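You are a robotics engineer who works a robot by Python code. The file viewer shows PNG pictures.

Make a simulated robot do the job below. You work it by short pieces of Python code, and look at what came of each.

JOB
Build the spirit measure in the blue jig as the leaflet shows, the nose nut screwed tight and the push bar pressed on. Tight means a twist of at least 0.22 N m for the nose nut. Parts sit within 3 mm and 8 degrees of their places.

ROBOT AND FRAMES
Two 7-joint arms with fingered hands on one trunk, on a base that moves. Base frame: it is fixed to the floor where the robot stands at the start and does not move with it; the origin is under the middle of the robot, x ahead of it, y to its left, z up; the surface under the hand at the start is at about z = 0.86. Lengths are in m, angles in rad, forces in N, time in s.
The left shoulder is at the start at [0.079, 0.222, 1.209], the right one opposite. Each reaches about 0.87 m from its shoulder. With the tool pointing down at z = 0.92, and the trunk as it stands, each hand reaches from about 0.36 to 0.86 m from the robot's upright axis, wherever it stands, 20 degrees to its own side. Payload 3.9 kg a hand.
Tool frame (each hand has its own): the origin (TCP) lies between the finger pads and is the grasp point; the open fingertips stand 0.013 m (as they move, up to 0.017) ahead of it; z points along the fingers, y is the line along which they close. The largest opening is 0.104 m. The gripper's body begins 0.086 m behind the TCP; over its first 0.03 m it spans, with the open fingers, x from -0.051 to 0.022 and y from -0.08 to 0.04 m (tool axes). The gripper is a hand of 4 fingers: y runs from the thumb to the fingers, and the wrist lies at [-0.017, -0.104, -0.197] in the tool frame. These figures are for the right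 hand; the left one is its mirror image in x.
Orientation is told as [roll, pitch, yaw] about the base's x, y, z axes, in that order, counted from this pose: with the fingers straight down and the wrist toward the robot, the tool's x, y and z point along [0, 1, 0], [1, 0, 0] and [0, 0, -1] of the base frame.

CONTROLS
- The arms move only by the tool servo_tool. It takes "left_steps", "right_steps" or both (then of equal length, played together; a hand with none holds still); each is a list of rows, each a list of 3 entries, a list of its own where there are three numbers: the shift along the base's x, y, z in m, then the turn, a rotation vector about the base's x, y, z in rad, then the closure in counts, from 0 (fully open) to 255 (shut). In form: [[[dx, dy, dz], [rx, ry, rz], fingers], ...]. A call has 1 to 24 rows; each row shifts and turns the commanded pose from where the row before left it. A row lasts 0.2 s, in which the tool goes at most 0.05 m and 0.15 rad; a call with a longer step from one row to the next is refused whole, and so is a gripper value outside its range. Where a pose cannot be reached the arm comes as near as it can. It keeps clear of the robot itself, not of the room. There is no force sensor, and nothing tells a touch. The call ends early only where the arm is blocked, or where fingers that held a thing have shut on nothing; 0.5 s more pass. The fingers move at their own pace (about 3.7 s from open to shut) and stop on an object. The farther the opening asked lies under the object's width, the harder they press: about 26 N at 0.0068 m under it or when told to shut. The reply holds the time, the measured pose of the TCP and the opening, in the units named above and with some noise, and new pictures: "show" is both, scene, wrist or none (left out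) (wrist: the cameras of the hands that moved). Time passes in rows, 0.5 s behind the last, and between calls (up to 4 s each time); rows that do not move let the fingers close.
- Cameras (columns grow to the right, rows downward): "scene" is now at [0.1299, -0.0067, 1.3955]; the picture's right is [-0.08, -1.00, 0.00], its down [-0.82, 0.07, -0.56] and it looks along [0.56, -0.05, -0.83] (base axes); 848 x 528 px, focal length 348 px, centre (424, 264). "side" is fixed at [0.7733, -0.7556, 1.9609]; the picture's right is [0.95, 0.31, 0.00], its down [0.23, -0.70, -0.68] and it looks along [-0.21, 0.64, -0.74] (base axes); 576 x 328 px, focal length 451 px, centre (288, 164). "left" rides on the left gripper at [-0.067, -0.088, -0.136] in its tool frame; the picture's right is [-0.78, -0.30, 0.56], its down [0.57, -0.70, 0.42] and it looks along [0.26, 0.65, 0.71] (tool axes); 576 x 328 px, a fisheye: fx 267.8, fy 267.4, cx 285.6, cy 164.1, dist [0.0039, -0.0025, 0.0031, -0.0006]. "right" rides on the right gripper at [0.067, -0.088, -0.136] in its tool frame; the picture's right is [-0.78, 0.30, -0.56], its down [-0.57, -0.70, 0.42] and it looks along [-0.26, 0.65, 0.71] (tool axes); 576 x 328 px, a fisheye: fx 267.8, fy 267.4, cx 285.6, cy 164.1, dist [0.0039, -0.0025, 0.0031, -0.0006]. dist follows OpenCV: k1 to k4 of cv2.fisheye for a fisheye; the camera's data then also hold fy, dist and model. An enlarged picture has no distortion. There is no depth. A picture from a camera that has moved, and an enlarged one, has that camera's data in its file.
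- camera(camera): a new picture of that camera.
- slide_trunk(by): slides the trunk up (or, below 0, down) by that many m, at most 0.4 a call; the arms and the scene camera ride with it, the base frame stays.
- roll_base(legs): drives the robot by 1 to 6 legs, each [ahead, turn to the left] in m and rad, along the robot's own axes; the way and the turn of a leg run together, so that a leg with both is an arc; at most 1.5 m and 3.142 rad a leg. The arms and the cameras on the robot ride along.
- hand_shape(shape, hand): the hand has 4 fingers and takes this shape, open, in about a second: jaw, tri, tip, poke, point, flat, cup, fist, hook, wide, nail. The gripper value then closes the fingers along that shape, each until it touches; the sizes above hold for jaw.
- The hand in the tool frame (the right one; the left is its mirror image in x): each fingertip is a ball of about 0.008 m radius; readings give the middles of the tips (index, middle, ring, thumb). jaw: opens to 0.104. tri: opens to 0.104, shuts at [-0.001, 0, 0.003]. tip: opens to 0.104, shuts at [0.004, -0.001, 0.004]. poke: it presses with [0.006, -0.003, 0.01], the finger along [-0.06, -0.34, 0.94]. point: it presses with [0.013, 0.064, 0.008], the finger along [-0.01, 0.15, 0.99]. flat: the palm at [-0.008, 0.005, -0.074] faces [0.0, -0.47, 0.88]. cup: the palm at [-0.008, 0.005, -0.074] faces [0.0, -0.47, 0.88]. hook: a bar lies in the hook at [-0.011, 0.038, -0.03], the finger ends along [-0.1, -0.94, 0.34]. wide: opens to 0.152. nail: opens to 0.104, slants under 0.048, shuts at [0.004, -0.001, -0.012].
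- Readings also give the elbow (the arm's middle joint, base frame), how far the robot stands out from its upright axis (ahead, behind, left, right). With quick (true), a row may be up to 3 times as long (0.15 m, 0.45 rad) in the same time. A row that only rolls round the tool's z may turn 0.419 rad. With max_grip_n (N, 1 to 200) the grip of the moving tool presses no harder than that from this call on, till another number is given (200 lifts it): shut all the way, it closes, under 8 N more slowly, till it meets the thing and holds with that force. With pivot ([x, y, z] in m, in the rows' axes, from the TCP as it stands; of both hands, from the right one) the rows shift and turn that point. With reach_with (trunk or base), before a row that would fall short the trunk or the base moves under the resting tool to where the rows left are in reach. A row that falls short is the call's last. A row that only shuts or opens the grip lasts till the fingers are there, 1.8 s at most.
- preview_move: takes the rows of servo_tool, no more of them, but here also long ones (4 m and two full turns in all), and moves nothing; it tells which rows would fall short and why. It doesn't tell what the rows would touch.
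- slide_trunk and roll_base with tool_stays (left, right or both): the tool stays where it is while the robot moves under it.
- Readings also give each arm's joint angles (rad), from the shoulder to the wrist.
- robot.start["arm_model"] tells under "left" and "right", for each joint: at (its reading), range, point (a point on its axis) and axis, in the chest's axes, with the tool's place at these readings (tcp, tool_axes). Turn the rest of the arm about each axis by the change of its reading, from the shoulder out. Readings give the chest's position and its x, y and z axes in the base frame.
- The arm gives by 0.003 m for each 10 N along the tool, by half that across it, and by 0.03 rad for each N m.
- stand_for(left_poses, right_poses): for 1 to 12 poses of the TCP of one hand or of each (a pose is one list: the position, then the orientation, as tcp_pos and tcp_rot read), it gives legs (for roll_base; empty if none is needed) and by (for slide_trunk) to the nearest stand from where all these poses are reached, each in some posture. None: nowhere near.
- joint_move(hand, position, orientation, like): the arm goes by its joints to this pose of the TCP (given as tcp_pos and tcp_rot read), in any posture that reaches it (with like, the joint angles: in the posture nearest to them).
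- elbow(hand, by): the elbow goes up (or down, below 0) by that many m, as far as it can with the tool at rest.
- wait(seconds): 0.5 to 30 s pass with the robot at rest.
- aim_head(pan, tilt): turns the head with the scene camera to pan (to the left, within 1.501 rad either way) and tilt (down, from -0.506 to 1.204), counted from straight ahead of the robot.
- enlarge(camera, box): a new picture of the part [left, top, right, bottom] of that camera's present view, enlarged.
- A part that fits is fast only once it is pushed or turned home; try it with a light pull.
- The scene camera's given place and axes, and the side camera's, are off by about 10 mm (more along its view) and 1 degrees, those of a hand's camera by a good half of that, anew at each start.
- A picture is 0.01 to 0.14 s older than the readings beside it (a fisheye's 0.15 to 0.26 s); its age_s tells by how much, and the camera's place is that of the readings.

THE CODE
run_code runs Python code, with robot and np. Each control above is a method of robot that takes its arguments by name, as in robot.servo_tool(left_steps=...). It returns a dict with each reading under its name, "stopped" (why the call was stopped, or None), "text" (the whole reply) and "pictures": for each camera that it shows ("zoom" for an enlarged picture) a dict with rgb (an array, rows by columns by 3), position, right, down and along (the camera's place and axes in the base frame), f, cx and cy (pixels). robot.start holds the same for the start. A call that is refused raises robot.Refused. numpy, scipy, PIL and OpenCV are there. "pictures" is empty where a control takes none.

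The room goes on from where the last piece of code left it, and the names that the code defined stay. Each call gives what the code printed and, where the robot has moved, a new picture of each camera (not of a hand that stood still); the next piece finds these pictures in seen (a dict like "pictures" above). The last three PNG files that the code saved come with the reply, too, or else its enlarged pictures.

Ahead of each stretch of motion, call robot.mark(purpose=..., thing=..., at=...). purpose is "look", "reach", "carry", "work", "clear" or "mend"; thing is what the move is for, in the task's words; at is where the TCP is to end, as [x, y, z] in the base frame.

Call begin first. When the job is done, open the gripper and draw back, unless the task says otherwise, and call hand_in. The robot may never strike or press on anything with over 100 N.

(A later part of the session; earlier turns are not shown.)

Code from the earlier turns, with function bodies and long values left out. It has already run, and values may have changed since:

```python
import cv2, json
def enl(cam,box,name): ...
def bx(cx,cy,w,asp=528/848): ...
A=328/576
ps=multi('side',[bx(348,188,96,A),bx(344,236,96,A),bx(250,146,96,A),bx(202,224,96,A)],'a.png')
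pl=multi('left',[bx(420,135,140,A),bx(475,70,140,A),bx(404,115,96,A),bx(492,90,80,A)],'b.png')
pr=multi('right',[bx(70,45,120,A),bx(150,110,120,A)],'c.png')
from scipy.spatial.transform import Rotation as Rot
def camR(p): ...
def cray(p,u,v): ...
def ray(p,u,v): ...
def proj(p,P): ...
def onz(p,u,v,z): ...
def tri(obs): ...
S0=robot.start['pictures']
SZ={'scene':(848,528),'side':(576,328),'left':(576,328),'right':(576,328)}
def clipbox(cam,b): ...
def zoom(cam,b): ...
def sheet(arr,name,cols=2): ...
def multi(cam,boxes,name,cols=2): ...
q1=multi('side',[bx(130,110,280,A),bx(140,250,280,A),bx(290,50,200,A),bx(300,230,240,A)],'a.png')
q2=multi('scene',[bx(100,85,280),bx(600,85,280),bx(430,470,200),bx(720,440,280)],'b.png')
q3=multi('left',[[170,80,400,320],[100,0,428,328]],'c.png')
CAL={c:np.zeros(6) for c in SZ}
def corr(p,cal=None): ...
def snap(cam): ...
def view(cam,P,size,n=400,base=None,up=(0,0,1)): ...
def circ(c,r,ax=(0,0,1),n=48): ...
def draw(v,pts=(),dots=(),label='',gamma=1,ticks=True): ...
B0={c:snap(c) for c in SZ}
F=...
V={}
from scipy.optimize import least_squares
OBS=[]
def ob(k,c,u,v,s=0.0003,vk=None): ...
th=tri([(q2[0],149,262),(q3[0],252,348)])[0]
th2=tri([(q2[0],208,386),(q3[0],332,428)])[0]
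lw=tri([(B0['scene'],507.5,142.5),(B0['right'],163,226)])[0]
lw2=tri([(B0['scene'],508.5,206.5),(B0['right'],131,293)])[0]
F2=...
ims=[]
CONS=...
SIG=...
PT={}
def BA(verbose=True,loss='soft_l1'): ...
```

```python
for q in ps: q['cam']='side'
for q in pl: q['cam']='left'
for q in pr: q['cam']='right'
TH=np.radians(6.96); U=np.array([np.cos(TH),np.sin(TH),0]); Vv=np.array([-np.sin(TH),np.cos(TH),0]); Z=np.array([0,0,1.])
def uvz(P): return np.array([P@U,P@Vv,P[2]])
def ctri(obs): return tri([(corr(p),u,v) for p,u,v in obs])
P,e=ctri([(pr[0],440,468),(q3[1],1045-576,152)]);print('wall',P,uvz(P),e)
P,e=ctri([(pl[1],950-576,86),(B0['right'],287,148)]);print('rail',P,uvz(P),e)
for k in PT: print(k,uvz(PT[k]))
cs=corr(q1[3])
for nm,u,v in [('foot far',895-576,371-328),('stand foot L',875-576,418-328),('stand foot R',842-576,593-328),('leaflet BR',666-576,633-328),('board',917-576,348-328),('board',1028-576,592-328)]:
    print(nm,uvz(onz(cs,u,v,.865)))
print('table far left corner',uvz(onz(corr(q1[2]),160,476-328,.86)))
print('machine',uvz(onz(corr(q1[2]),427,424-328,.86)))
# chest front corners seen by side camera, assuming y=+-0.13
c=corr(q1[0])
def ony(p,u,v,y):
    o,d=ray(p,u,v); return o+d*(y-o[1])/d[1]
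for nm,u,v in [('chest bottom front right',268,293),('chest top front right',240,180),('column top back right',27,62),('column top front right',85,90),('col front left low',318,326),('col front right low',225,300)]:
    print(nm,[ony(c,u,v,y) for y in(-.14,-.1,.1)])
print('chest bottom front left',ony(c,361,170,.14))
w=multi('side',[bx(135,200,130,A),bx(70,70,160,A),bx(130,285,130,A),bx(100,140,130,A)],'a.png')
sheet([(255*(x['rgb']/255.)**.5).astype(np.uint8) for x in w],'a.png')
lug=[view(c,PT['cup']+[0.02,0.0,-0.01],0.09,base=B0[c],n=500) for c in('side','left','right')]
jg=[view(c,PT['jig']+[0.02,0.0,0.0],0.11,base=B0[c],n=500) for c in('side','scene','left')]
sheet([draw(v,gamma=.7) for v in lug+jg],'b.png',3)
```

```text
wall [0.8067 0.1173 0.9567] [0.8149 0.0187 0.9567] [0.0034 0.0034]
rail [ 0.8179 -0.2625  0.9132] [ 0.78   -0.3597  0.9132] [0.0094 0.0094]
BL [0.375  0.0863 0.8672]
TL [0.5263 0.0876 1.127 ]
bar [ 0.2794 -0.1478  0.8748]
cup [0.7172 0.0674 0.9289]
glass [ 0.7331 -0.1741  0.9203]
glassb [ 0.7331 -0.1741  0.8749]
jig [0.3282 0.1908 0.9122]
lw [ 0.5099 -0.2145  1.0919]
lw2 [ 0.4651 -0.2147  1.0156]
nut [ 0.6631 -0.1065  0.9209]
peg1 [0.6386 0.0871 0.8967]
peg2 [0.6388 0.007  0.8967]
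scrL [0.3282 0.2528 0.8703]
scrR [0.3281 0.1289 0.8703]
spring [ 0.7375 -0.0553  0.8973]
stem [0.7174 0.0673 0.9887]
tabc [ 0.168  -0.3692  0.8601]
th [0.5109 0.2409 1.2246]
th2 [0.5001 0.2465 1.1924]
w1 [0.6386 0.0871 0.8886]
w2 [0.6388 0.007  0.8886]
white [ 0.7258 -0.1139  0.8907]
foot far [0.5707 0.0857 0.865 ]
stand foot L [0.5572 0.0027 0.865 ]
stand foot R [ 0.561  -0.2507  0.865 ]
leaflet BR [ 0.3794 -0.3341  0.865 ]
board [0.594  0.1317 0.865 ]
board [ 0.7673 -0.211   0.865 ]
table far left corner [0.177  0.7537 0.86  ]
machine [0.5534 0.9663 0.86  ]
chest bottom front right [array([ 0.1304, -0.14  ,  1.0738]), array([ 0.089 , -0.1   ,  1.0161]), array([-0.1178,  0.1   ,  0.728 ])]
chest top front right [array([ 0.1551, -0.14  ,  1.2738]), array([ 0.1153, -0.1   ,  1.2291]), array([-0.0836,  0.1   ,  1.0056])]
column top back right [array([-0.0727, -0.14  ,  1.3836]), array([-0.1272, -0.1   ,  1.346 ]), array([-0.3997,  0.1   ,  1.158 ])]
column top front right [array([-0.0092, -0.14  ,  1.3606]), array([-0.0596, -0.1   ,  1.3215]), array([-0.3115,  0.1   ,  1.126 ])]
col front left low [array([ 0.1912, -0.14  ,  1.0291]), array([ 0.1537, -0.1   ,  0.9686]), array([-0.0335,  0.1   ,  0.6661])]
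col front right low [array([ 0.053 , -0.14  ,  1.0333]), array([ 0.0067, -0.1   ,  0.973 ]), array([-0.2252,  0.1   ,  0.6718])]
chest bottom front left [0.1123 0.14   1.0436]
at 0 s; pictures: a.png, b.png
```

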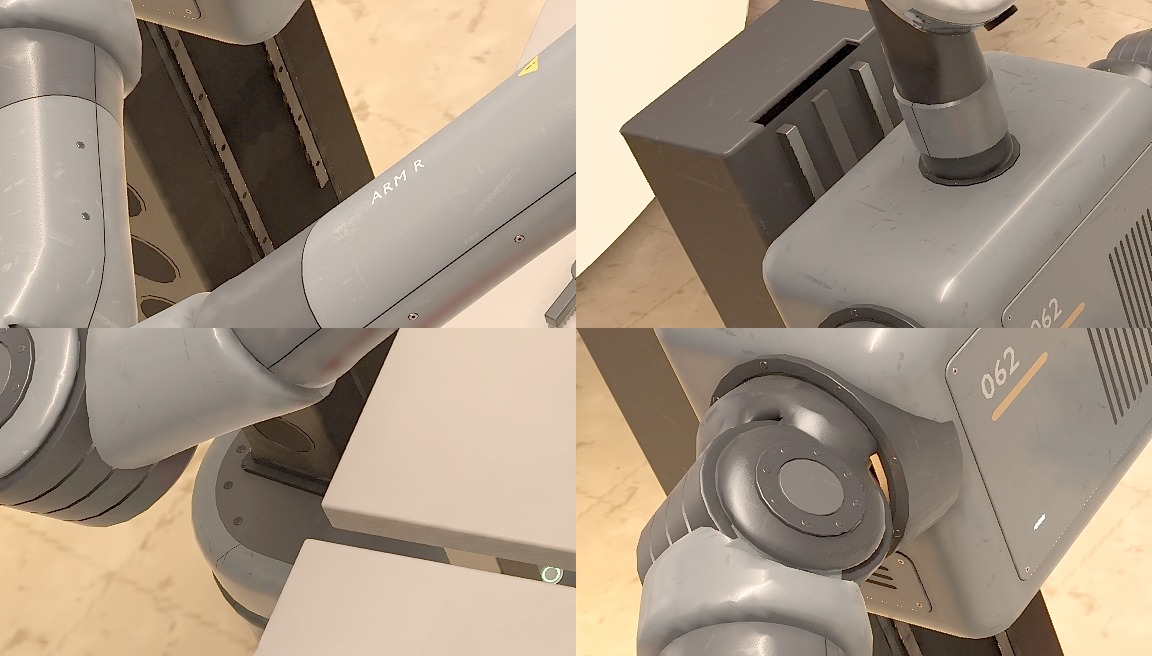

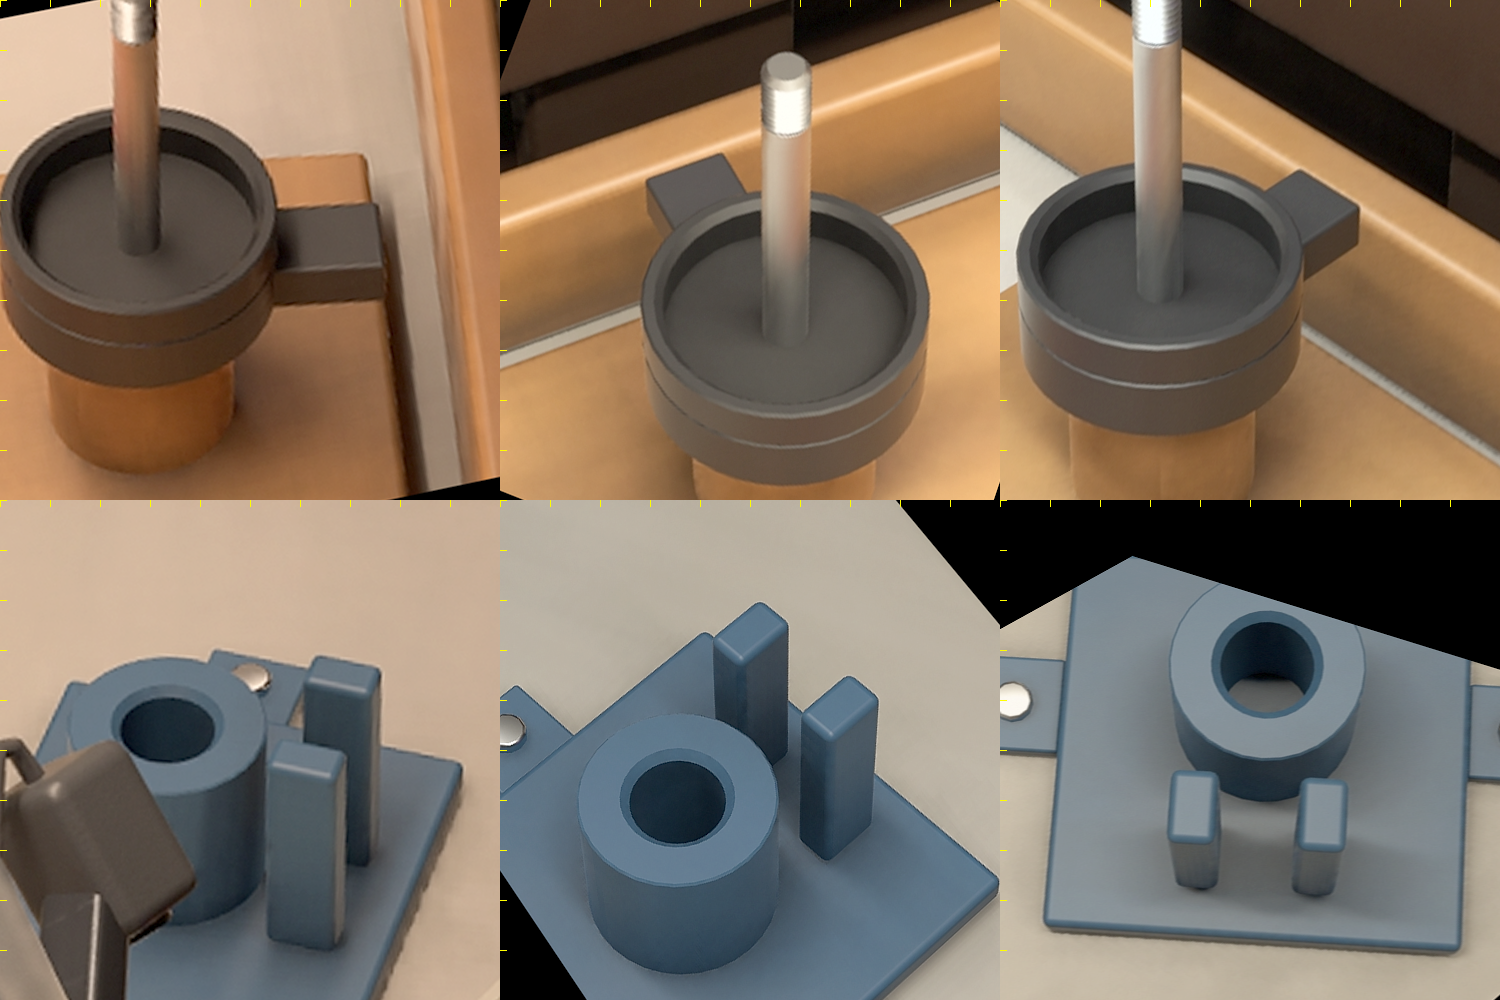

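```python
for nm,o in [('lugR',[(lug[0],381,262),(lug[1],724-500,154),(lug[2],1359-1000,207)]),('lugL',[(lug[0],376,204),(lug[1],647-500,180),(lug[2],1301-1000,170)]),
  ('postL',[(jg[0],342,673-500),(jg[1],751-500,631-500),(jg[2],1323-1000,813-500)]),('postR',[(jg[0],306,759-500),(jg[1],840-500,705-500),(jg[2],1195-1000,805-500)]),('jig',[(jg[0],167,726-500),(jg[1],678-500,798-500),(jg[2],1267-1000,665-500)])]:
    P,e=ctri(o); print(nm,uvz(P-(PT['cup'] if 'lug' in nm else PT['jig'])),e)
    for v,a,b in o: OBS.append((nm,v,a,b,.0004))
AM=robot.start['arm_model']
def rotm(a,t):
    K=np.array([[0,-a[2],a[1]],[a[2],0,-a[0]],[-a[1],a[0],0]]); return np.eye(3)+np.sin(t)*K+(1-np.cos(t))*K@K
class Arm:
    def __init__(s,side):
        m=AM[side]; s.side=side; s.q0=np.array(m['at']); s.rng=np.array(m['range']); s.p=np.array(m['point']); s.a=np.array(m['axis']); s.a/=np.linalg.norm(s.a,axis=1)[:,None]
        s.t=np.array(m['tcp']); s.R=np.array(m['tool_axes']).T
    def fk(s,q):
        R=np.eye(3);t=np.zeros(3);P=[];Ax=[]
        for i in range(7):
            P.append(R@s.p[i]+t);Ax.append(R@s.a[i]);Ri=rotm(s.a[i],q[i]-s.q0[i]);t=t+R@(s.p[i]-Ri@s.p[i]);R=R@Ri
        return R@s.t+t,R@s.R,np.array(P),np.array(Ax)
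    def ik(s,p,R,q,it=40,qref=None):
        q=np.array(q,float)
        for k in range(it):
            t,Rt,P,Ax=s.fk(q); E=R@Rt.T; e=np.r_[p-t,0.3*cv2.Rodrigues(E)[0].ravel()]
            if np.linalg.norm(e)<2e-4: return q,True
            J=np.r_[np.cross(Ax,t-P).T,0.3*Ax.T]
            dq=J.T@np.linalg.solve(J@J.T+1e-4*np.eye(6),e); m=abs(dq).max()
            if m>.3: dq*=.3/m
            q=np.clip(q+dq,s.rng[:,0],s.rng[:,1])
        return q,False
ARM={s:Arm(s) for s in('left','right')}
RT0=np.array([[0,1,0],[1,0,0],[0,0,-1.]]).T
def Rrpy(r): return Rot.from_euler('xyz',r).as_matrix()@RT0
def Ryaw(y): return Rrpy([0,0,y])
Ruv=np.array([U,Vv,Z])
def segd(p,a,b):
    ab=b-a;t=np.clip((p-a)@ab/(ab@ab),0,1);return np.linalg.norm(p-a-t[:,None]*ab,axis=1)
WD=np.array([[.372,.86],[.528,1.13],[.565,.86]])
def d_leaf(P):
    Q=P@Ruv.T;p=Q[:,[0,2]]
    d=np.minimum(segd(p,WD[0],WD[1]),segd(p,WD[1],WD[2]))
    cr=lambda a,b:(b[0]-a[0])*(p[:,1]-a[1])-(b[1]-a[1])*(p[:,0]-a[0])
    d[(cr(WD[0],WD[1])<0)&(cr(WD[1],WD[2])<0)]=0
    dv=np.maximum(0,np.maximum(Q[:,1]-.088,-.335-Q[:,1])); return np.hypot(d,dv)
def spheres(side,q,ch,hd):
    t,R,P,Ax=ARM[side].fk(q);Rc=rotm(Z,hd);m=1 if side=='right' else -1
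    L=lambda a,b,n:a+np.linspace(0,1,n)[:,None]*(b-a)
    T=lambda x:t+R@(np.array(x)*[m,1,1])
    pts=np.vstack([L(P[2],P[3],5),L(P[3],P[5],14),[P[5],P[6],T([-.015,-.045,-.118]),T([-.013,-.01,-.095]),T([-.013,.025,-.07]),T([.067,-.095,-.145]),T([0,-.04,-.06]),T([0,-.04,-.02]),T([-.01,.04,-.03])]])
    r=np.r_[[.065]*5,np.linspace(.06,.042,14),.058,.052,.042,.04,.038,.028,.022,.014,.03]
    return pts@Rc.T+ch,r,pts
def clear(side,q,ch,hd):
    P,r,Pl=spheres(side,q,ch,hd)
    dch=np.linalg.norm(np.maximum(0,abs(Pl[8:]-[.04,0,-.045])-[.115,.14,.12]),axis=1)-r[8:]
    dsh=np.linalg.norm(Pl[12:]-[.075,.2 if side=='left' else -.2,0],axis=1)-r[12:]-.075
    return dict(leaf=(d_leaf(P)-r).min(),wall=(.805-P@U-r).min(),table=(P[:20,2]-r[:20]-.86).min(),self=min(dch.min(),dsh.min()),lim=np.minimum(q-ARM[side].rng[:,0],ARM[side].rng[:,1]-q).min())
def swivel(side,q):
    t,R,P,Ax=ARM[side].fk(q);d=P[5]-P[1];d/=np.linalg.norm(d);e=P[3]-P[1];e-=d*(e@d);l=np.cross(Z,d);l/=np.linalg.norm(l);up=np.cross(d,l)
    return np.degrees(np.arctan2(e@up,(e@l)*(1 if side=='left' else -1)))
def track(side,q,p,R,ch,hd,n=8):
    a=ARM[side];Rc=rotm(Z,hd);p=Rc.T@(p-ch);R=Rc.T@R;t,R0,_,_=a.fk(q);rv=Rot.from_matrix(R@R0.T).as_rotvec()
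    for s in np.linspace(0,1,n+1)[1:]: q,ok=a.ik(t+s*(p-t),Rot.from_rotvec(rv*s).as_matrix()@R0,q,it=25)
    return q,ok
print(swivel('left',ARM['left'].q0),swivel('right',ARM['right'].q0))
fmt=lambda d:' '.join(f'{k}={v:.3f}' for k,v in d.items())
G={'cup':[*PT['cup'][:2],.925],'w2':[*PT['w2'][:2],.89],'spring':[*PT['spring'][:2],.893],'glass':[*PT['glass'][:2],.91],'nut':[*PT['nut'][:2],.888]}
for st in [(0,0,1.2065,0),(.1,0,1.35,0),(.14,0,1.40,0),(.07,-.04,1.35,-.5),(.1,-.1,1.4,-.5)]:
    ch=np.array(st[:3]);hd=st[3];print('STAND',st)
    for k,p in list(G.items()):
      for y in (-45,-75):
        q,ok=track('left',ARM['left'].q0,np.array(p),Ryaw(np.radians(y)),ch,hd)
        print('  ',k,y,ok,int(swivel('left',q)),fmt(clear('left',q,ch,hd)) if ok else '')
    for z in(.93,1.03):
      for y in (0,-45,-75,-120,-160):
        q,ok=track('left',ARM['left'].q0,np.r_[PT['jig'][:2],z],Ryaw(np.radians(y)),ch,hd)
        print('   jig',z,y,ok,int(swivel('left',q)),(fmt(clear('left',q,ch,hd)),np.round(q,2)) if ok else '')
```

```text
lugR [ 0.0429 -0.0075 -0.0102] [0.0005 0.0002 0.0003]
lugL [ 0.0435  0.0076 -0.011 ] [0. 0. 0.]
postL [0.0361 0.0138 0.0129] [0.0001 0.0002 0.0002]
postR [ 0.0361 -0.0134  0.0123] [0.0002 0.0004 0.0004]
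jig [ 0.0001  0.     -0.0003] [0.0002 0.0002 0.0002]
-20.892602110711337 -18.53331711093734
STAND (0, 0, 1.2065, 0)
   cup -45 True -30 leaf=0.042 wall=0.024 table=0.173 self=0.247 lim=0.938
   cup -75 True -32 leaf=0.085 wall=0.028 table=0.197 self=0.260 lim=0.696
   w2 -45 True -28 leaf=-0.028 wall=0.103 table=0.143 self=0.215 lim=0.841
   w2 -75 True -30 leaf=-0.010 wall=0.106 table=0.153 self=0.228 lim=0.831
   spring -45 True -31 leaf=-0.015 wall=0.004 table=0.172 self=0.232 lim=0.811
   spring -75 False 147 
   glass -45 False -112 
   glass -75 False -23 
   nut -45 True -29 leaf=-0.049 wall=0.078 table=0.159 self=0.207 lim=0.867
   nut -75 True -30 leaf=-0.043 wall=0.082 table=0.167 self=0.223 lim=0.774
   jig 0.93 0 False -30 
   jig 0.93 -45 False -10 
   jig 0.93 -75 False -19 
   jig 0.93 -120 True -27 ('leaf=0.091 wall=0.343 table=0.134 self=0.126 lim=0.056', array([-0.15,  1.04,  0.07,  2.46,  1.79, -1.73, -1.22]))
   jig 0.93 -160 True -25 ('leaf=0.078 wall=0.313 table=0.144 self=0.113 lim=0.000', array([ 0.17,  1.07, -0.24,  2.39,  1.87, -2.01, -1.62]))
   jig 1.03 0 False -66 
   jig 1.03 -45 False -16 
   jig 1.03 -75 False -21 
   jig 1.03 -120 True -33 ('leaf=0.135 wall=0.343 table=0.135 self=0.115 lim=0.027', array([ 0.02,  1.01,  0.3 ,  2.49,  2.1 , -1.91, -0.97]))
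   jig 1.03 -160 True -17 ('leaf=0.116 wall=0.313 table=0.207 self=0.101 lim=0.000', array([ 0.37,  1.24, -0.1 ,  2.4 ,  2.27, -2.01, -1.48]))
STAND (0.1, 0, 1.35, 0)
   cup -45 True -27 leaf=0.042 wall=0.024 table=0.204 self=0.211 lim=0.898
   cup -75 True -28 leaf=0.091 wall=0.028 table=0.204 self=0.222 lim=0.936
   w2 -45 True -30 leaf=-0.028 wall=0.103 table=0.169 self=0.177 lim=0.745
   w2 -75 True -27 leaf=-0.010 wall=0.106 table=0.169 self=0.191 lim=0.879
   spring -45 True -30 leaf=0.014 wall=0.004 table=0.172 self=0.185 lim=0.891
   spring -75 True -30 leaf=0.026 wall=0.007 table=0.172 self=0.202 lim=0.792
   glass -45 True -31 leaf=-0.022 wall=0.008 table=0.189 self=0.177 lim=0.625
   glass -75 True -31 leaf=0.006 wall=0.012 table=0.189 self=0.198 lim=0.475
   nut -45 True -33 leaf=-0.044 wall=0.078 table=0.167 self=0.155 lim=0.879
   nut -75 True -29 leaf=-0.013 wall=0.082 table=0.167 self=0.175 lim=0.850
   jig 0.93 0 False -32 
   jig 0.93 -45 False 7 
   jig 0.93 -75 False -12 
   jig 0.93 -120 True -20 ('leaf=0.091 wall=0.343 table=0.209 self=0.136 lim=0.044', array([-0.58,  1.02, -0.19,  2.47,  1.35, -1.42, -1.52]))
   jig 0.93 -160 True -24 ('leaf=0.078 wall=0.313 table=0.209 self=0.134 lim=0.076', array([-0.24,  1.06, -0.5 ,  2.44,  1.31, -1.74, -1.86]))
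   jig 1.03 0 False -19 
   jig 1.03 -45 False -48 
   jig 1.03 -75 False -6 
   jig 1.03 -120 False -9 
   jig 1.03 -160 False -25 
STAND (0.14, 0, 1.4, 0)
   cup -45 True -26 leaf=0.042 wall=0.024 table=0.204 self=0.201 lim=0.868
   cup -75 True -27 leaf=0.091 wall=0.028 table=0.204 self=0.210 lim=1.032
   w2 -45 True -32 leaf=-0.028 wall=0.103 table=0.169 self=0.167 lim=0.769
   w2 -75 True -27 leaf=-0.010 wall=0.106 table=0.169 self=0.183 lim=0.865
   spring -45 True -31 leaf=0.021 wall=0.004 table=0.172 self=0.170 lim=0.891
   spring -75 True -28 leaf=0.042 wall=0.007 table=0.172 self=0.186 lim=0.818
   glass -45 True -33 leaf=-0.005 wall=0.008 table=0.189 self=0.157 lim=0.631
   glass -75 True -29 leaf=0.022 wall=0.012 table=0.189 self=0.177 lim=0.540
   nut -45 True -36 leaf=-0.039 wall=0.078 table=0.167 self=0.141 lim=0.861
   nut -75 True -29 leaf=-0.003 wall=0.082 table=0.167 self=0.161 lim=0.856
   jig 0.93 0 False -10 
   jig 0.93 -45 True 12 ('leaf=0.068 wall=0.413 table=0.209 self=0.128 lim=0.004', array([-1.15,  0.98, -0.34,  2.44,  0.42, -0.36, -0.32]))
   jig 0.93 -75 True -6 ('leaf=0.069 wall=0.417 table=0.209 self=0.137 lim=0.055', array([-1.01,  0.89, -0.16,  2.46,  1.07, -0.85, -1.18]))
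   jig 0.93 -120 True -16 ('leaf=0.091 wall=0.343 table=0.209 self=0.147 lim=0.112', array([-0.66,  1.  , -0.31,  2.4 ,  1.21, -1.3 , -1.62]))
   jig 0.93 -160 True -24 ('leaf=0.078 wall=0.313 table=0.209 self=0.132 lim=0.133', array([-0.34,  1.03, -0.62,  2.38,  1.13, -1.63, -1.94]))
   jig 1.03 0 False -11 
   jig 1.03 -45 False -70 
   jig 1.03 -75 False -17 
   jig 1.03 -120 False -3 
   jig 1.03 -160 False -24 
STAND (0.07, -0.04, 1.35, -0.5)
   cup -45 True -19 leaf=0.042 wall=0.024 table=0.204 self=0.253 lim=0.714
   cup -75 True -22 leaf=0.091 wall=0.028 table=0.204 self=0.287 lim=0.885
   w2 -45 True -18 leaf=-0.028 wall=0.103 table=0.169 self=0.215 lim=0.533
   w2 -75 True -17 leaf=-0.010 wall=0.106 table=0.169 self=0.246 lim=0.662
   spring -45 True -21 leaf=0.011 wall=0.004 table=0.172 self=0.257 lim=0.868
   spring -75 True -23 leaf=0.026 wall=0.008 table=0.172 self=0.266 lim=1.056
   glass -45 True -26 leaf=-0.027 wall=0.008 table=0.189 self=0.230 lim=0.945
   glass -75 True -25 leaf=-0.012 wall=0.012 table=0.189 self=0.245 lim=1.110
   nut -45 True -23 leaf=-0.045 wall=0.078 table=0.167 self=0.229 lim=0.678
   nut -75 True -20 leaf=-0.013 wall=0.082 table=0.167 self=0.246 lim=0.785
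   jig 0.93 0 False -63 
   jig 0.93 -45 False -32 
   jig 0.93 -75 False -27 
   jig 0.93 -120 False -14 
   jig 0.93 -160 True -8 ('leaf=0.078 wall=0.313 table=0.209 self=0.141 lim=0.051', array([-1.1 ,  0.72,  0.24,  2.46,  1.24, -1.71, -2.2 ]))
   jig 1.03 0 False -52 
   jig 1.03 -45 False -28 
   jig 1.03 -75 False -27 
   jig 1.03 -120 False -20 
   jig 1.03 -160 False -12 
STAND (0.1, -0.1, 1.4, -0.5)
   cup -45 True -17 leaf=0.042 wall=0.024 table=0.204 self=0.268 lim=0.747
   cup -75 True -21 leaf=0.075 wall=0.028 table=0.204 self=0.293 lim=0.878
   w2 -45 True -13 leaf=-0.028 wall=0.103 table=0.169 self=0.232 lim=0.618
   w2 -75 True -15 leaf=-0.010 wall=0.106 table=0.169 self=0.260 lim=0.756
   spring -45 True -17 leaf=-0.001 wall=0.004 table=0.172 self=0.264 lim=0.904
   spring -75 True -20 leaf=0.012 wall=0.008 table=0.172 self=0.270 lim=1.085
   glass -45 True -24 leaf=-0.010 wall=0.008 table=0.189 self=0.234 lim=0.915
   glass -75 True -22 leaf=0.007 wall=0.012 table=0.189 self=0.247 lim=1.067
   nut -45 True -21 leaf=-0.044 wall=0.078 table=0.167 self=0.238 lim=0.711
   nut -75 True -16 leaf=-0.020 wall=0.082 table=0.167 self=0.254 lim=0.809
   jig 0.93 0 False -34 
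   jig 0.93 -45 True -20 ('leaf=0.068 wall=0.413 table=0.208 self=0.031 lim=0.000', array([-1.15, -0.3 ,  0.71,  2.26,  1.3 , -1.3 , -1.53]))
   jig 0.93 -75 True -15 ('leaf=0.068 wall=0.417 table=0.208 self=0.084 lim=0.000', array([-1.15, -0.03,  0.64,  2.2 ,  1.36, -1.46, -1.79]))
   jig 0.93 -120 False -7 
   jig 0.93 -160 True 0 ('leaf=0.078 wall=0.313 table=0.209 self=0.175 lim=0.007', array([-1.14,  0.63,  0.22,  2.27,  1.13, -1.64, -2.45]))
   jig 1.03 0 False -33 
   jig 1.03 -45 False -27 
   jig 1.03 -75 True -24 ('leaf=0.110 wall=0.417 table=0.308 self=0.062 lim=0.000', array([-1.15, -0.16,  0.9 ,  2.46,  1.48, -1.73, -1.66]))
   jig 1.03 -120 False -20 
   jig 1.03 -160 False -18
at 0 s; pictures: none, as the robot has not moved
```

```python
def set_swivel(side,q,sw):
    a=ARM[side];t,R,_,_=a.fk(q)
    for i in range(60):
        s=swivel(side,q)
        if abs(s-sw)<1: return q,True
        t1,R1,P,Ax=a.fk(q);J=np.r_[np.cross(Ax,t1-P).T,Ax.T];n=np.linalg.svd(J)[2][-1]
        g=(swivel(side,q+1e-3*n)-s)/1e-3
        q,ok=a.ik(t,R,np.clip(q+n*np.clip((sw-s)/g,-.15,.15),a.rng[:,0],a.rng[:,1]),it=8)
        if not ok: return q,False
    return q,False
def test(side,p,yaw,ch,sw,hd=0):
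    q,ok=track(side,ARM[side].q0,np.array(p),Ryaw(np.radians(yaw)),np.array(ch),hd)
    if ok: q,ok=set_swivel(side,q,sw)
    return q,ok
for ch in [(.1,0,1.25),(.1,0,1.33),(.14,0,1.25),(.14,0,1.33),(.14,0,1.38)]:
    print('STAND',ch)
    for k,y in [('w2',-95),('spring',-76),('glass',-76),('nut',-83),('nut',-100)]:
        o=[]
        for sw in(-30,-15,0,20):
            q,ok=test('left',G[k],y,ch,sw); c=clear('left',q,np.array(ch),0); o.append(f"{c['leaf']:.3f}/{c['wall']:.3f}" if ok else '--')
        print('  ',k,y,o,round(q[3],2))
for ch in [(-.12,0,1.33),(-.18,0,1.33),(-.24,0,1.33)]:
    print('STAND',ch)
    for z in (.93,1.0):
      for sw in (-20,0):
        o=[]
        for y in (60,30,0,-30,-60,-83,-100,-120,-150):
            q,ok=test('left',np.r_[PT['jig'][:2],z],y,ch,sw); c=clear('left',q,np.array(ch),0); o.append(f"{y}:{c['lim']:.2f}" if ok else '--')
        print('  ',z,sw,o)
cs=corr(B0['side']); print('floor behind',[onz(cs,*x,0) for x in[(20,85),(0,100),(0,200),(0,320),(60,200)]])
wv=[view(c,[0.8067,0.1173,0.945],0.12,base=B0[c],n=500) for c in('left','right','side')]+[view(c,[0.8179,-0.2625,0.9132],0.12,base=B0[c],n=500) for c in('left','right','side')]
sheet([draw(v,gamma=.5) for v in wv],'a.png',3)
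```

```text
STAND (0.1, 0, 1.25)
   w2 -95 ['0.030/0.070', '0.030/0.070', '0.030/0.070', '0.030/0.070'] 1.69
   spring -76 ['0.041/0.006', '0.052/0.006', '0.059/0.006', '0.065/0.006'] 1.29
   glass -76 ['-0.029/0.010', '-0.015/0.010', '0.002/0.010', '0.024/0.010'] 1.03
   nut -83 ['-0.000/0.067', '0.012/0.067', '0.021/0.067', '0.026/0.067'] 1.53
   nut -100 ['0.002/0.037', '0.014/0.037', '0.023/0.037', '0.032/0.037'] 1.33
STAND (0.1, 0, 1.33)
   w2 -95 ['0.030/0.070', '0.030/0.070', '0.030/0.070', '0.030/0.070'] 1.51
   spring -76 ['0.029/0.006', '0.040/0.006', '0.050/0.006', '0.060/0.006'] 1.05
   glass -76 ['-0.006/0.010', '0.006/0.010', '0.018/0.010', '0.033/0.010'] 0.72
   nut -83 ['-0.006/0.067', '0.005/0.067', '0.016/0.067', '0.026/0.067'] 1.33
   nut -100 ['-0.010/0.037', '0.004/0.037', '0.018/0.037', '0.033/0.037'] 1.1
STAND (0.14, 0, 1.25)
   w2 -95 ['0.030/0.070', '0.030/0.070', '0.030/0.070', '0.030/0.070'] 1.88
   spring -76 ['0.059/0.006', '0.072/0.006', '0.081/0.006', '0.088/0.006'] 1.53
   glass -76 ['0.002/0.010', '0.017/0.010', '0.032/0.010', '0.053/0.010'] 1.33
   nut -83 ['0.014/0.067', '0.026/0.067', '0.026/0.067', '0.026/0.067'] 1.73
   nut -100 ['0.019/0.037', '0.035/0.037', '0.045/0.037', '0.055/0.037'] 1.55
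STAND (0.14, 0, 1.33)
   w2 -95 ['0.030/0.070', '0.030/0.070', '0.030/0.070', '0.030/0.070'] 1.71
   spring -76 ['0.051/0.006', '0.063/0.006', '0.074/0.006', '0.086/0.006'] 1.34
   glass -76 ['-0.003/0.010', '0.018/0.010', '0.038/0.010', '0.063/0.010'] 1.12
   nut -83 ['0.008/0.067', '0.022/0.067', '0.026/0.067', '0.026/0.067'] 1.55
   nut -100 ['0.012/0.037', '0.027/0.037', '0.040/0.037', '0.057/0.037'] 1.36
STAND (0.14, 0, 1.38)
   w2 -95 ['0.030/0.070', '0.030/0.070', '0.030/0.070', '0.030/0.070'] 1.56
   spring -76 ['0.044/0.006', '0.057/0.006', '0.070/0.006', '0.083/0.006'] 1.16
   glass -76 ['0.013/0.010', '0.029/0.010', '0.046/0.010', '0.065/0.010'] 0.91
   nut -83 ['0.004/0.067', '0.018/0.067', '0.026/0.067', '0.026/0.067'] 1.4
   nut -100 ['0.006/0.037', '0.023/0.037', '0.039/0.037', '0.057/0.037'] 1.18
STAND (-0.12, 0, 1.33)
   0.93 -20 ['60:0.18', '30:0.22', '0:0.21', '-30:0.23', '-60:0.32', '-83:0.44', '-100:0.54', '-120:0.50', '-150:0.25']
   0.93 0 ['60:0.23', '30:0.18', '0:0.20', '-30:0.23', '-60:0.30', '-83:0.43', '-100:0.53', '-120:0.63', '-150:0.48']
   1.0 -20 ['--', '30:0.05', '0:0.04', '-30:0.07', '-60:0.19', '-83:0.32', '-100:0.42', '-120:0.41', '-150:0.16']
   1.0 0 ['--', '30:0.00', '0:0.02', '-30:0.07', '-60:0.18', '-83:0.31', '-100:0.42', '-120:0.52', '-150:0.40']
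STAND (-0.18, 0, 1.33)
   0.93 -20 ['60:0.22', '30:0.38', '0:0.36', '-30:0.39', '-60:0.50', '-83:0.65', '-100:0.68', '-120:0.47', '-150:0.21']
   0.93 0 ['60:0.36', '30:0.34', '0:0.34', '-30:0.38', '-60:0.48', '-83:0.64', '-100:0.76', '-120:0.69', '-150:0.42']
   1.0 -20 ['60:0.09', '30:0.22', '0:0.20', '-30:0.24', '-60:0.38', '-83:0.53', '-100:0.60', '-120:0.40', '-150:0.13']
   1.0 0 ['60:0.26', '30:0.18', '0:0.18', '-30:0.23', '-60:0.36', '-83:0.52', '-100:0.64', '-120:0.62', '-150:0.34']
STAND (-0.24, 0, 1.33)
   0.93 -20 ['60:0.29', '30:0.56', '0:0.53', '-30:0.57', '-60:0.72', '-83:0.83', '-100:0.65', '-120:0.44', '-150:0.19']
   0.93 0 ['60:0.42', '30:0.52', '0:0.51', '-30:0.56', '-60:0.70', '-83:0.89', '-100:0.84', '-120:0.61', '-150:0.33']
   1.0 -20 ['60:0.16', '30:0.41', '0:0.38', '-30:0.44', '-60:0.60', '-83:0.75', '-100:0.57', '-120:0.36', '-150:0.10']
   1.0 0 ['60:0.32', '30:0.37', '0:0.36', '-30:0.42', '-60:0.58', '-83:0.77', '-100:0.77', '-120:0.54', '-150:0.27']
floor behind [array([-1.8228,  1.0991, -0.    ]), array([-1.8404,  0.9211,  0.    ]), array([-1.2236,  0.2126,  0.    ]), array([-0.7348, -0.3488,  0.    ]), array([-0.9057,  0.3122,  0.    ])]
at 0 s; pictures: a.png
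```

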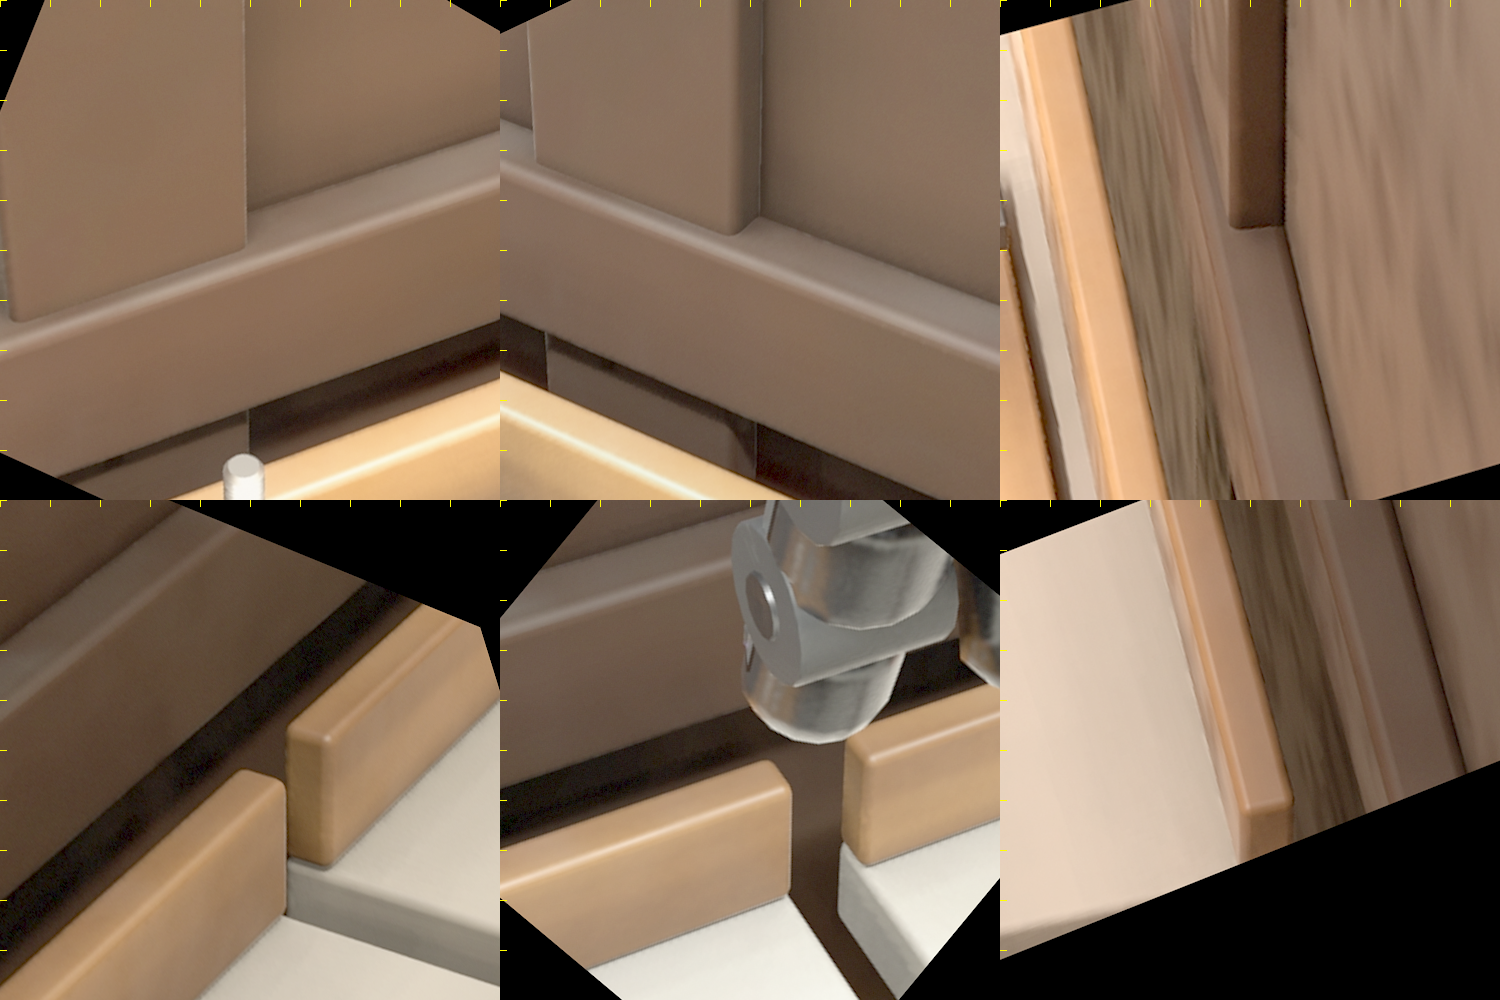

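```python
for nm,o in [('stile',[(wv[0],245,247),(wv[1],734-500,235),(wv[2],1230-1000,228)]),('railtop',[(wv[3],285,785-500),(wv[4],790-500,786-500),(wv[5],1241-1000,807-500)]),('railbot',[(wv[3],285,914-500),(wv[4],789-500,895-500)])]:
    P,e=ctri(o); print(nm,uvz(P),e)
print('moulding',uvz(onz(corr(wv[1]),700-500,248,.950)))
def colgap(x,y,hd):
    Rc=rotm(Z,hd); return .168-max((np.array([x,y,0])+Rc@np.array([-.035,s*.115,0]))@U for s in(1,-1))
for st in [(.14,0,0),(.125,-.032,-.5),(.13,-.02,-.3),(.11,.03,-.3),(.11,.08,-.3),(.09,.03,-.55),(.09,.08,-.55),(.08,.14,-.55),(.13,.06,0),(.10,.14,-.3)]:
  for z in(1.2065,1.27):
    ch=np.array([st[0],st[1],z]);o=[]
    for k,y in [('spring',-76),('glass',-76),('nut',-83),('nut',-97)]:
        q,ok=test('left',G[k],y,ch,-20,st[2]); c=clear('left',q,ch,st[2]); o.append(f"{k} {c['leaf']:.3f} q4={q[3]:.2f} lim={c['lim']:.2f}" if ok else '--')
    print(st,z,'gap %.3f'%colgap(*st),o)
```

```text
stile [0.8111 0.0215 0.9506] [0.0004 0.0006 0.0005]
railtop [ 0.7757 -0.3683  0.9005] [0.0006 0.0005 0.0002]
railbot [ 0.7754 -0.3686  0.8616] [0. 0.]
moulding [0.8035 0.0254 0.95  ]
(0.14, 0, 0) 1.2065 gap 0.050 ['spring 0.072 q4=1.60 lim=0.91', 'glass 0.016 q4=1.40 lim=0.87', 'nut 0.026 q4=1.79 lim=0.73', 'nut 0.033 q4=1.67 lim=0.84']
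(0.14, 0, 0) 1.27 gap 0.050 ['spring 0.066 q4=1.49 lim=1.02', 'glass 0.010 q4=1.29 lim=0.81', 'nut 0.022 q4=1.68 lim=0.83', 'nut 0.028 q4=1.56 lim=0.95']
(0.125, -0.032, -0.5) 1.2065 gap 0.009 ['spring 0.062 q4=1.96 lim=0.56', 'glass 0.029 q4=1.90 lim=0.61', 'nut 0.019 q4=2.15 lim=0.36', 'nut 0.028 q4=2.06 lim=0.45']
(0.125, -0.032, -0.5) 1.27 gap 0.009 ['spring 0.058 q4=1.86 lim=0.65', 'glass 0.025 q4=1.81 lim=0.70', 'nut 0.016 q4=2.05 lim=0.46', 'nut 0.025 q4=1.97 lim=0.55']
(0.13, -0.02, -0.3) 1.2065 gap 0.026 ['spring 0.071 q4=1.85 lim=0.66', 'glass 0.032 q4=1.74 lim=0.77', 'nut 0.026 q4=2.04 lim=0.47', 'nut 0.036 q4=1.94 lim=0.57']
(0.13, -0.02, -0.3) 1.27 gap 0.026 ['spring 0.067 q4=1.75 lim=0.76', 'glass 0.027 q4=1.65 lim=0.87', 'nut 0.023 q4=1.94 lim=0.58', 'nut 0.032 q4=1.84 lim=0.67']
(0.11, 0.03, -0.3) 1.2065 gap 0.040 ['spring 0.081 q4=1.74 lim=0.77', 'glass 0.035 q4=1.57 lim=0.95', 'nut 0.026 q4=1.91 lim=0.60', 'nut 0.044 q4=1.81 lim=0.70']
(0.11, 0.03, -0.3) 1.27 gap 0.040 ['spring 0.078 q4=1.64 lim=0.87', 'glass 0.030 q4=1.47 lim=1.05', 'nut 0.026 q4=1.81 lim=0.70', 'nut 0.040 q4=1.71 lim=0.81']
(0.11, 0.08, -0.3) 1.2065 gap 0.034 ['spring 0.090 q4=1.70 lim=0.82', 'glass 0.045 q4=1.45 lim=1.04', 'nut 0.026 q4=1.84 lim=0.67', 'nut 0.051 q4=1.73 lim=0.78']
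(0.11, 0.08, -0.3) 1.27 gap 0.034 ['spring 0.090 q4=1.59 lim=0.92', 'glass 0.039 q4=1.35 lim=1.00', 'nut 0.026 q4=1.73 lim=0.78', 'nut 0.051 q4=1.63 lim=0.89']
(0.09, 0.03, -0.55) 1.2065 gap 0.031 ['spring 0.075 q4=1.84 lim=0.67', 'glass 0.034 q4=1.72 lim=0.79', 'nut 0.026 q4=2.02 lim=0.49', 'nut 0.039 q4=1.93 lim=0.59']
(0.09, 0.03, -0.55) 1.27 gap 0.031 ['spring 0.071 q4=1.75 lim=0.77', 'glass 0.030 q4=1.63 lim=0.88', 'nut 0.026 q4=1.92 lim=0.59', 'nut 0.036 q4=1.83 lim=0.68']
(0.09, 0.08, -0.55) 1.2065 gap 0.025 ['spring 0.090 q4=1.82 lim=0.69', 'glass 0.050 q4=1.64 lim=0.87', 'nut 0.026 q4=1.97 lim=0.54', 'nut 0.051 q4=1.88 lim=0.64']
(0.09, 0.08, -0.55) 1.27 gap 0.025 ['spring 0.088 q4=1.72 lim=0.79', 'glass 0.045 q4=1.55 lim=0.97', 'nut 0.026 q4=1.87 lim=0.64', 'nut 0.051 q4=1.78 lim=0.74']
(0.08, 0.14, -0.55) 1.2065 gap 0.027 ['spring 0.090 q4=1.71 lim=0.80', 'glass 0.055 q4=1.45 lim=1.05', 'nut 0.026 q4=1.84 lim=0.67', 'nut 0.051 q4=1.74 lim=0.77']
(0.08, 0.14, -0.55) 1.27 gap 0.027 ['spring 0.090 q4=1.61 lim=0.90', 'glass 0.049 q4=1.35 lim=1.15', 'nut 0.026 q4=1.73 lim=0.78', 'nut 0.051 q4=1.63 lim=0.88']
(0.13, 0.06, 0) 1.2065 gap 0.052 ['spring 0.082 q4=1.48 lim=0.99', 'glass 0.017 q4=1.17 lim=0.68', 'nut 0.026 q4=1.64 lim=0.87', 'nut 0.041 q4=1.52 lim=0.90']
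(0.13, 0.06, 0) 1.27 gap 0.052 ['spring 0.077 q4=1.37 lim=0.93', 'glass 0.009 q4=1.04 lim=0.61', 'nut 0.026 q4=1.53 lim=0.90', 'nut 0.036 q4=1.40 lim=0.84']
(0.1, 0.14, -0.3) 1.2065 gap 0.037 ['spring 0.090 q4=1.56 lim=0.95', 'glass 0.043 q4=1.21 lim=0.89', 'nut 0.026 q4=1.67 lim=0.84', 'nut 0.051 q4=1.56 lim=0.95']
(0.1, 0.14, -0.3) 1.27 gap 0.037 ['spring 0.090 q4=1.45 lim=1.06', 'glass 0.035 q4=1.08 lim=0.81', 'nut 0.026 q4=1.57 lim=0.95', 'nut 0.051 q4=1.45 lim=1.01']
at 0 s; pictures: none, as the robot has not moved
```

```python
LAST=dict(robot.start)
def upd(r,show=True):
    global LAST
    LAST.update({k:v for k,v in r.items() if k!='pictures'})
    if show: print(r['text'])
    return r
robot.mark(purpose='reach',thing='body of the spirit measure (cup with stem)',at=[0.704,0.154,0.925])
r=upd(robot.hand_shape(shape='tri',hand='left'))
B={c:snap(c) for c in SZ}
for c in B: print(c,B[c]['position'],B[c]['along'],B[c]['right'])
hv=[view(c,[0.52,0.32,1.2],0.19,base=B[c],n=750) for c in('scene','left','side')]
sheet([draw(v,gamma=.6) for v in hv],'a.png',3)
```

```text
time: 0.9
left_tcp_pos: [0.5182, 0.3159, 1.1721]
left_tcp_rot: [0.0, 0.0, 0.002]
left_grip_width: 0.1041
left_shape: tri
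left_fingertips: [[-0.0119, 0.059, 0.0025], [0.0115, 0.0599, 0.0039], [0.0301, -0.0083, -0.0485], [0.0006, -0.0595, 0.0011]]
left_joint angles: [0.459, 1.395, 0.047, 2.222, 1.292, -1.583, 0.756]
left_elbow: [0.1653, 0.4983, 1.1853]
right_tcp_pos: [0.5671, -0.2129, 1.1218]
right_tcp_rot: [-0.001, 0.0, 0.0]
right_grip_width: 0.1036
right_shape: jaw
right_fingertips: [[0.0111, 0.0585, 0.0035], [-0.011, 0.0596, 0.0036], [-0.0347, 0.0592, -0.0001], [-0.0004, -0.06, 0.0004]]
right_joint angles: [0.862, 1.183, -0.356, 1.847, -2.028, 1.559, -2.51]
right_elbow: [0.2468, -0.4581, 1.1787]
trunk travel left (down, up): [-0.66, 0.28]
robot x, y, heading: [0.0027, -0.003, -0.0]
stands out: [0.645, 0.235, 0.575, 0.537]
chest position: [0.0012, -0.0001, 1.2065]
chest axes: [[1.0, 0.0, -0.0001], [0.0, 1.0, 0.0], [0.0001, 0.0, 1.0]]
head pan, tilt: [-0.08, 0.972]
scene [ 0.1297 -0.0067  1.3955] [ 0.5609 -0.0453 -0.8266] [-0.0804 -0.9968  0.    ]
side [ 0.7733 -0.7556  1.9609] [-0.2077  0.6435 -0.7367] [0.9517 0.3072 0.    ]
left [0.4315 0.2468 1.3097] [ 0.6488  0.2644 -0.7136] [-0.296  -0.7762 -0.5568]
right [ 0.4795 -0.1455  1.2589] [ 0.6471 -0.2649 -0.715 ] [ 0.2971 -0.776   0.5563]
at 1 s; pictures: scene, side
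```

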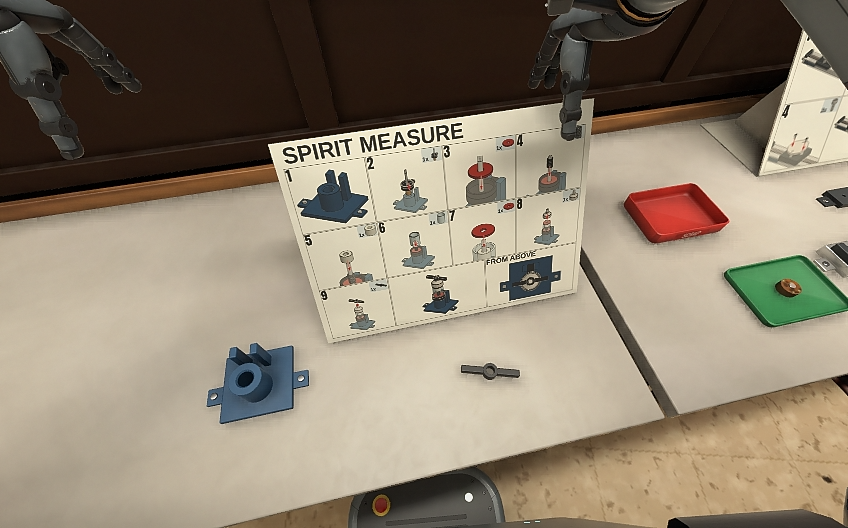

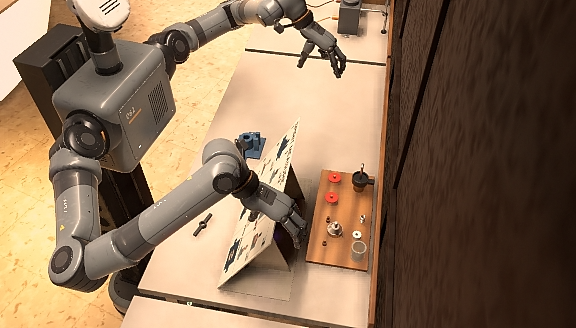

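View /workdir/runs/start0/a.png

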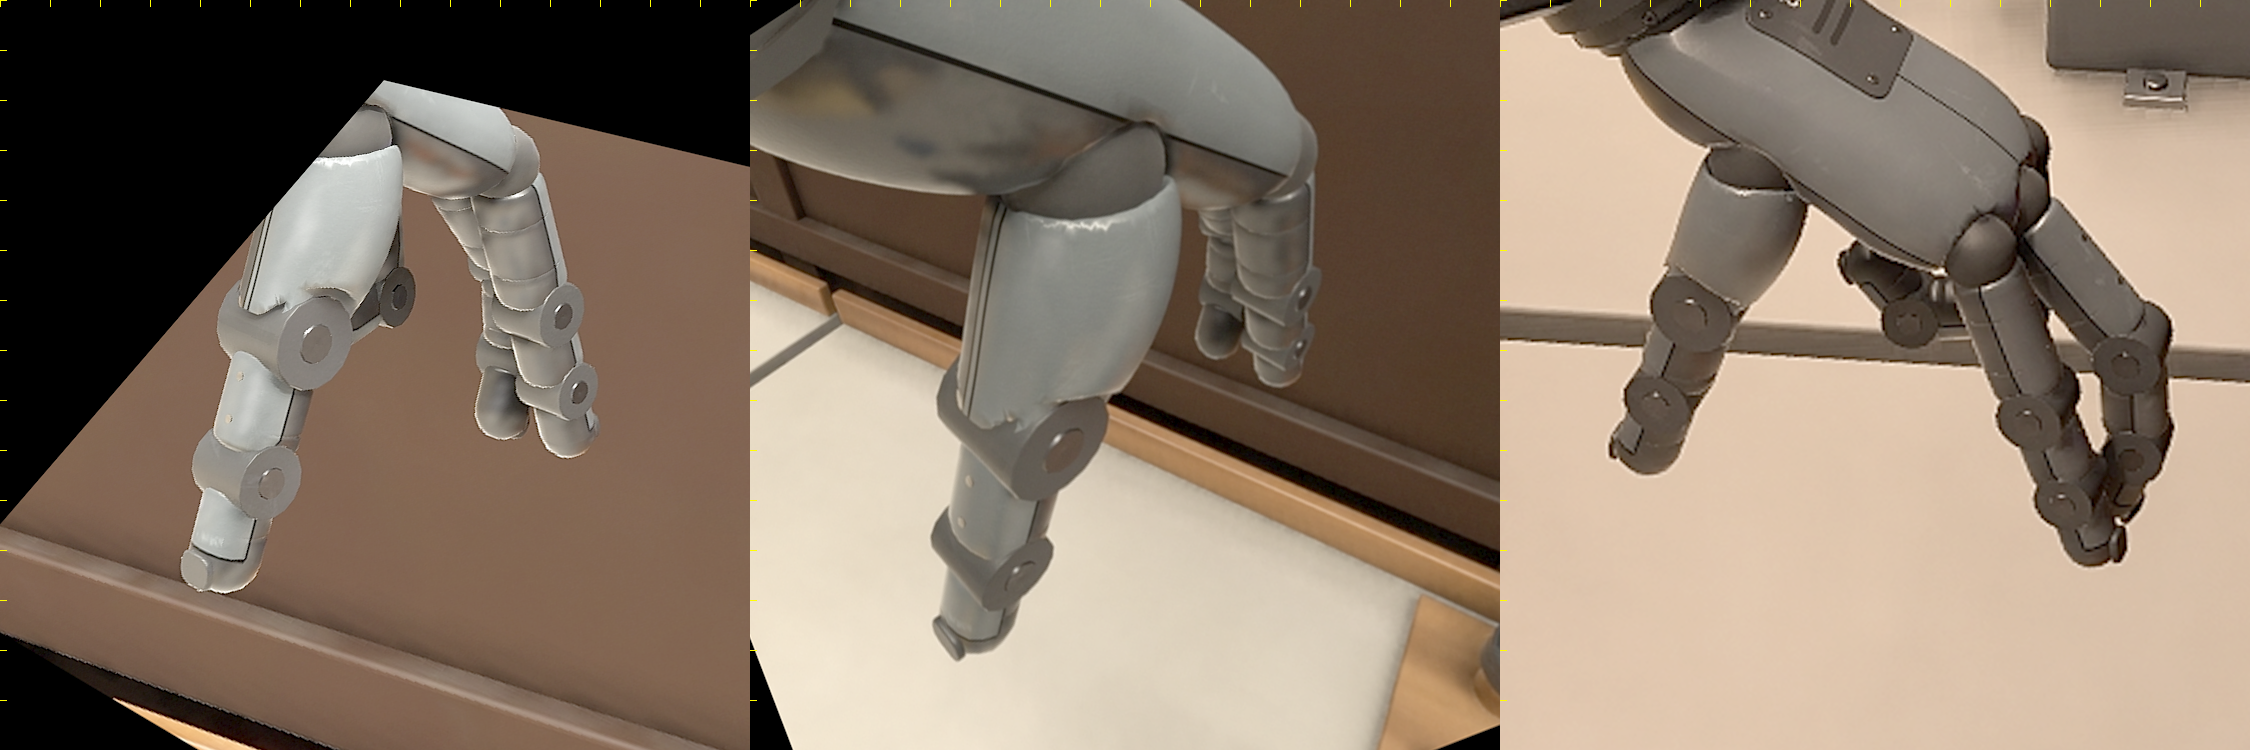

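```python
MOUNT={}
Cax=np.array(robot.start['chest axes']).T
for s in ARM:
    p=np.array(robot.start['chest position'])+Cax@ARM[s].t; R=Cax@ARM[s].R; u_,_,v_=np.linalg.svd(R);R=u_@v_
    MOUNT[s]=(R.T@(S0[s]['position']-p),R.T@camR(S0[s])); print(s,MOUNT[s][0],p-robot.start[s+'_tcp_pos'])
def hand(s,b=None):
    b=b or snap(s); R=(b['R0'] if 'R0' in b else camR(b))@MOUNT[s][1].T; return b['position']-R@MOUNT[s][0],R
def tips(s,b=None):
    p,R=hand(s,b); return p+np.array(LAST[s+'_fingertips'])@R.T
TL_=tips('left');TR_=tips('right')
def ball(v,P,r=.008): return circ(P,r,P-corr(v)['position'],24)
ims=[]
for nm,P,cs in [('Lth',TL_[3],['scene','left','side']),('Lix',TL_[0],['scene','left','side']),('Lmd',TL_[1],['scene','left']),('Rix',TR_[0],['scene','right']),('Rmd',TR_[1],['scene','right'])]:
    for c in cs:
        V[nm,c]=v=view(c,P,.04,base=B[c]); ims.append(draw(v,dots=[ball(v,P)],label=nm+' '+c,gamma=.6))
sheet(ims,'a.png',4)
```

```text
left [-0.0679 -0.0878 -0.1379] [ 0.0012 -0.0012 -0.0005]
right [ 0.0674 -0.0888 -0.1375] [ 0.0011  0.0001 -0.0005]
at 1 s; pictures: a.png
```

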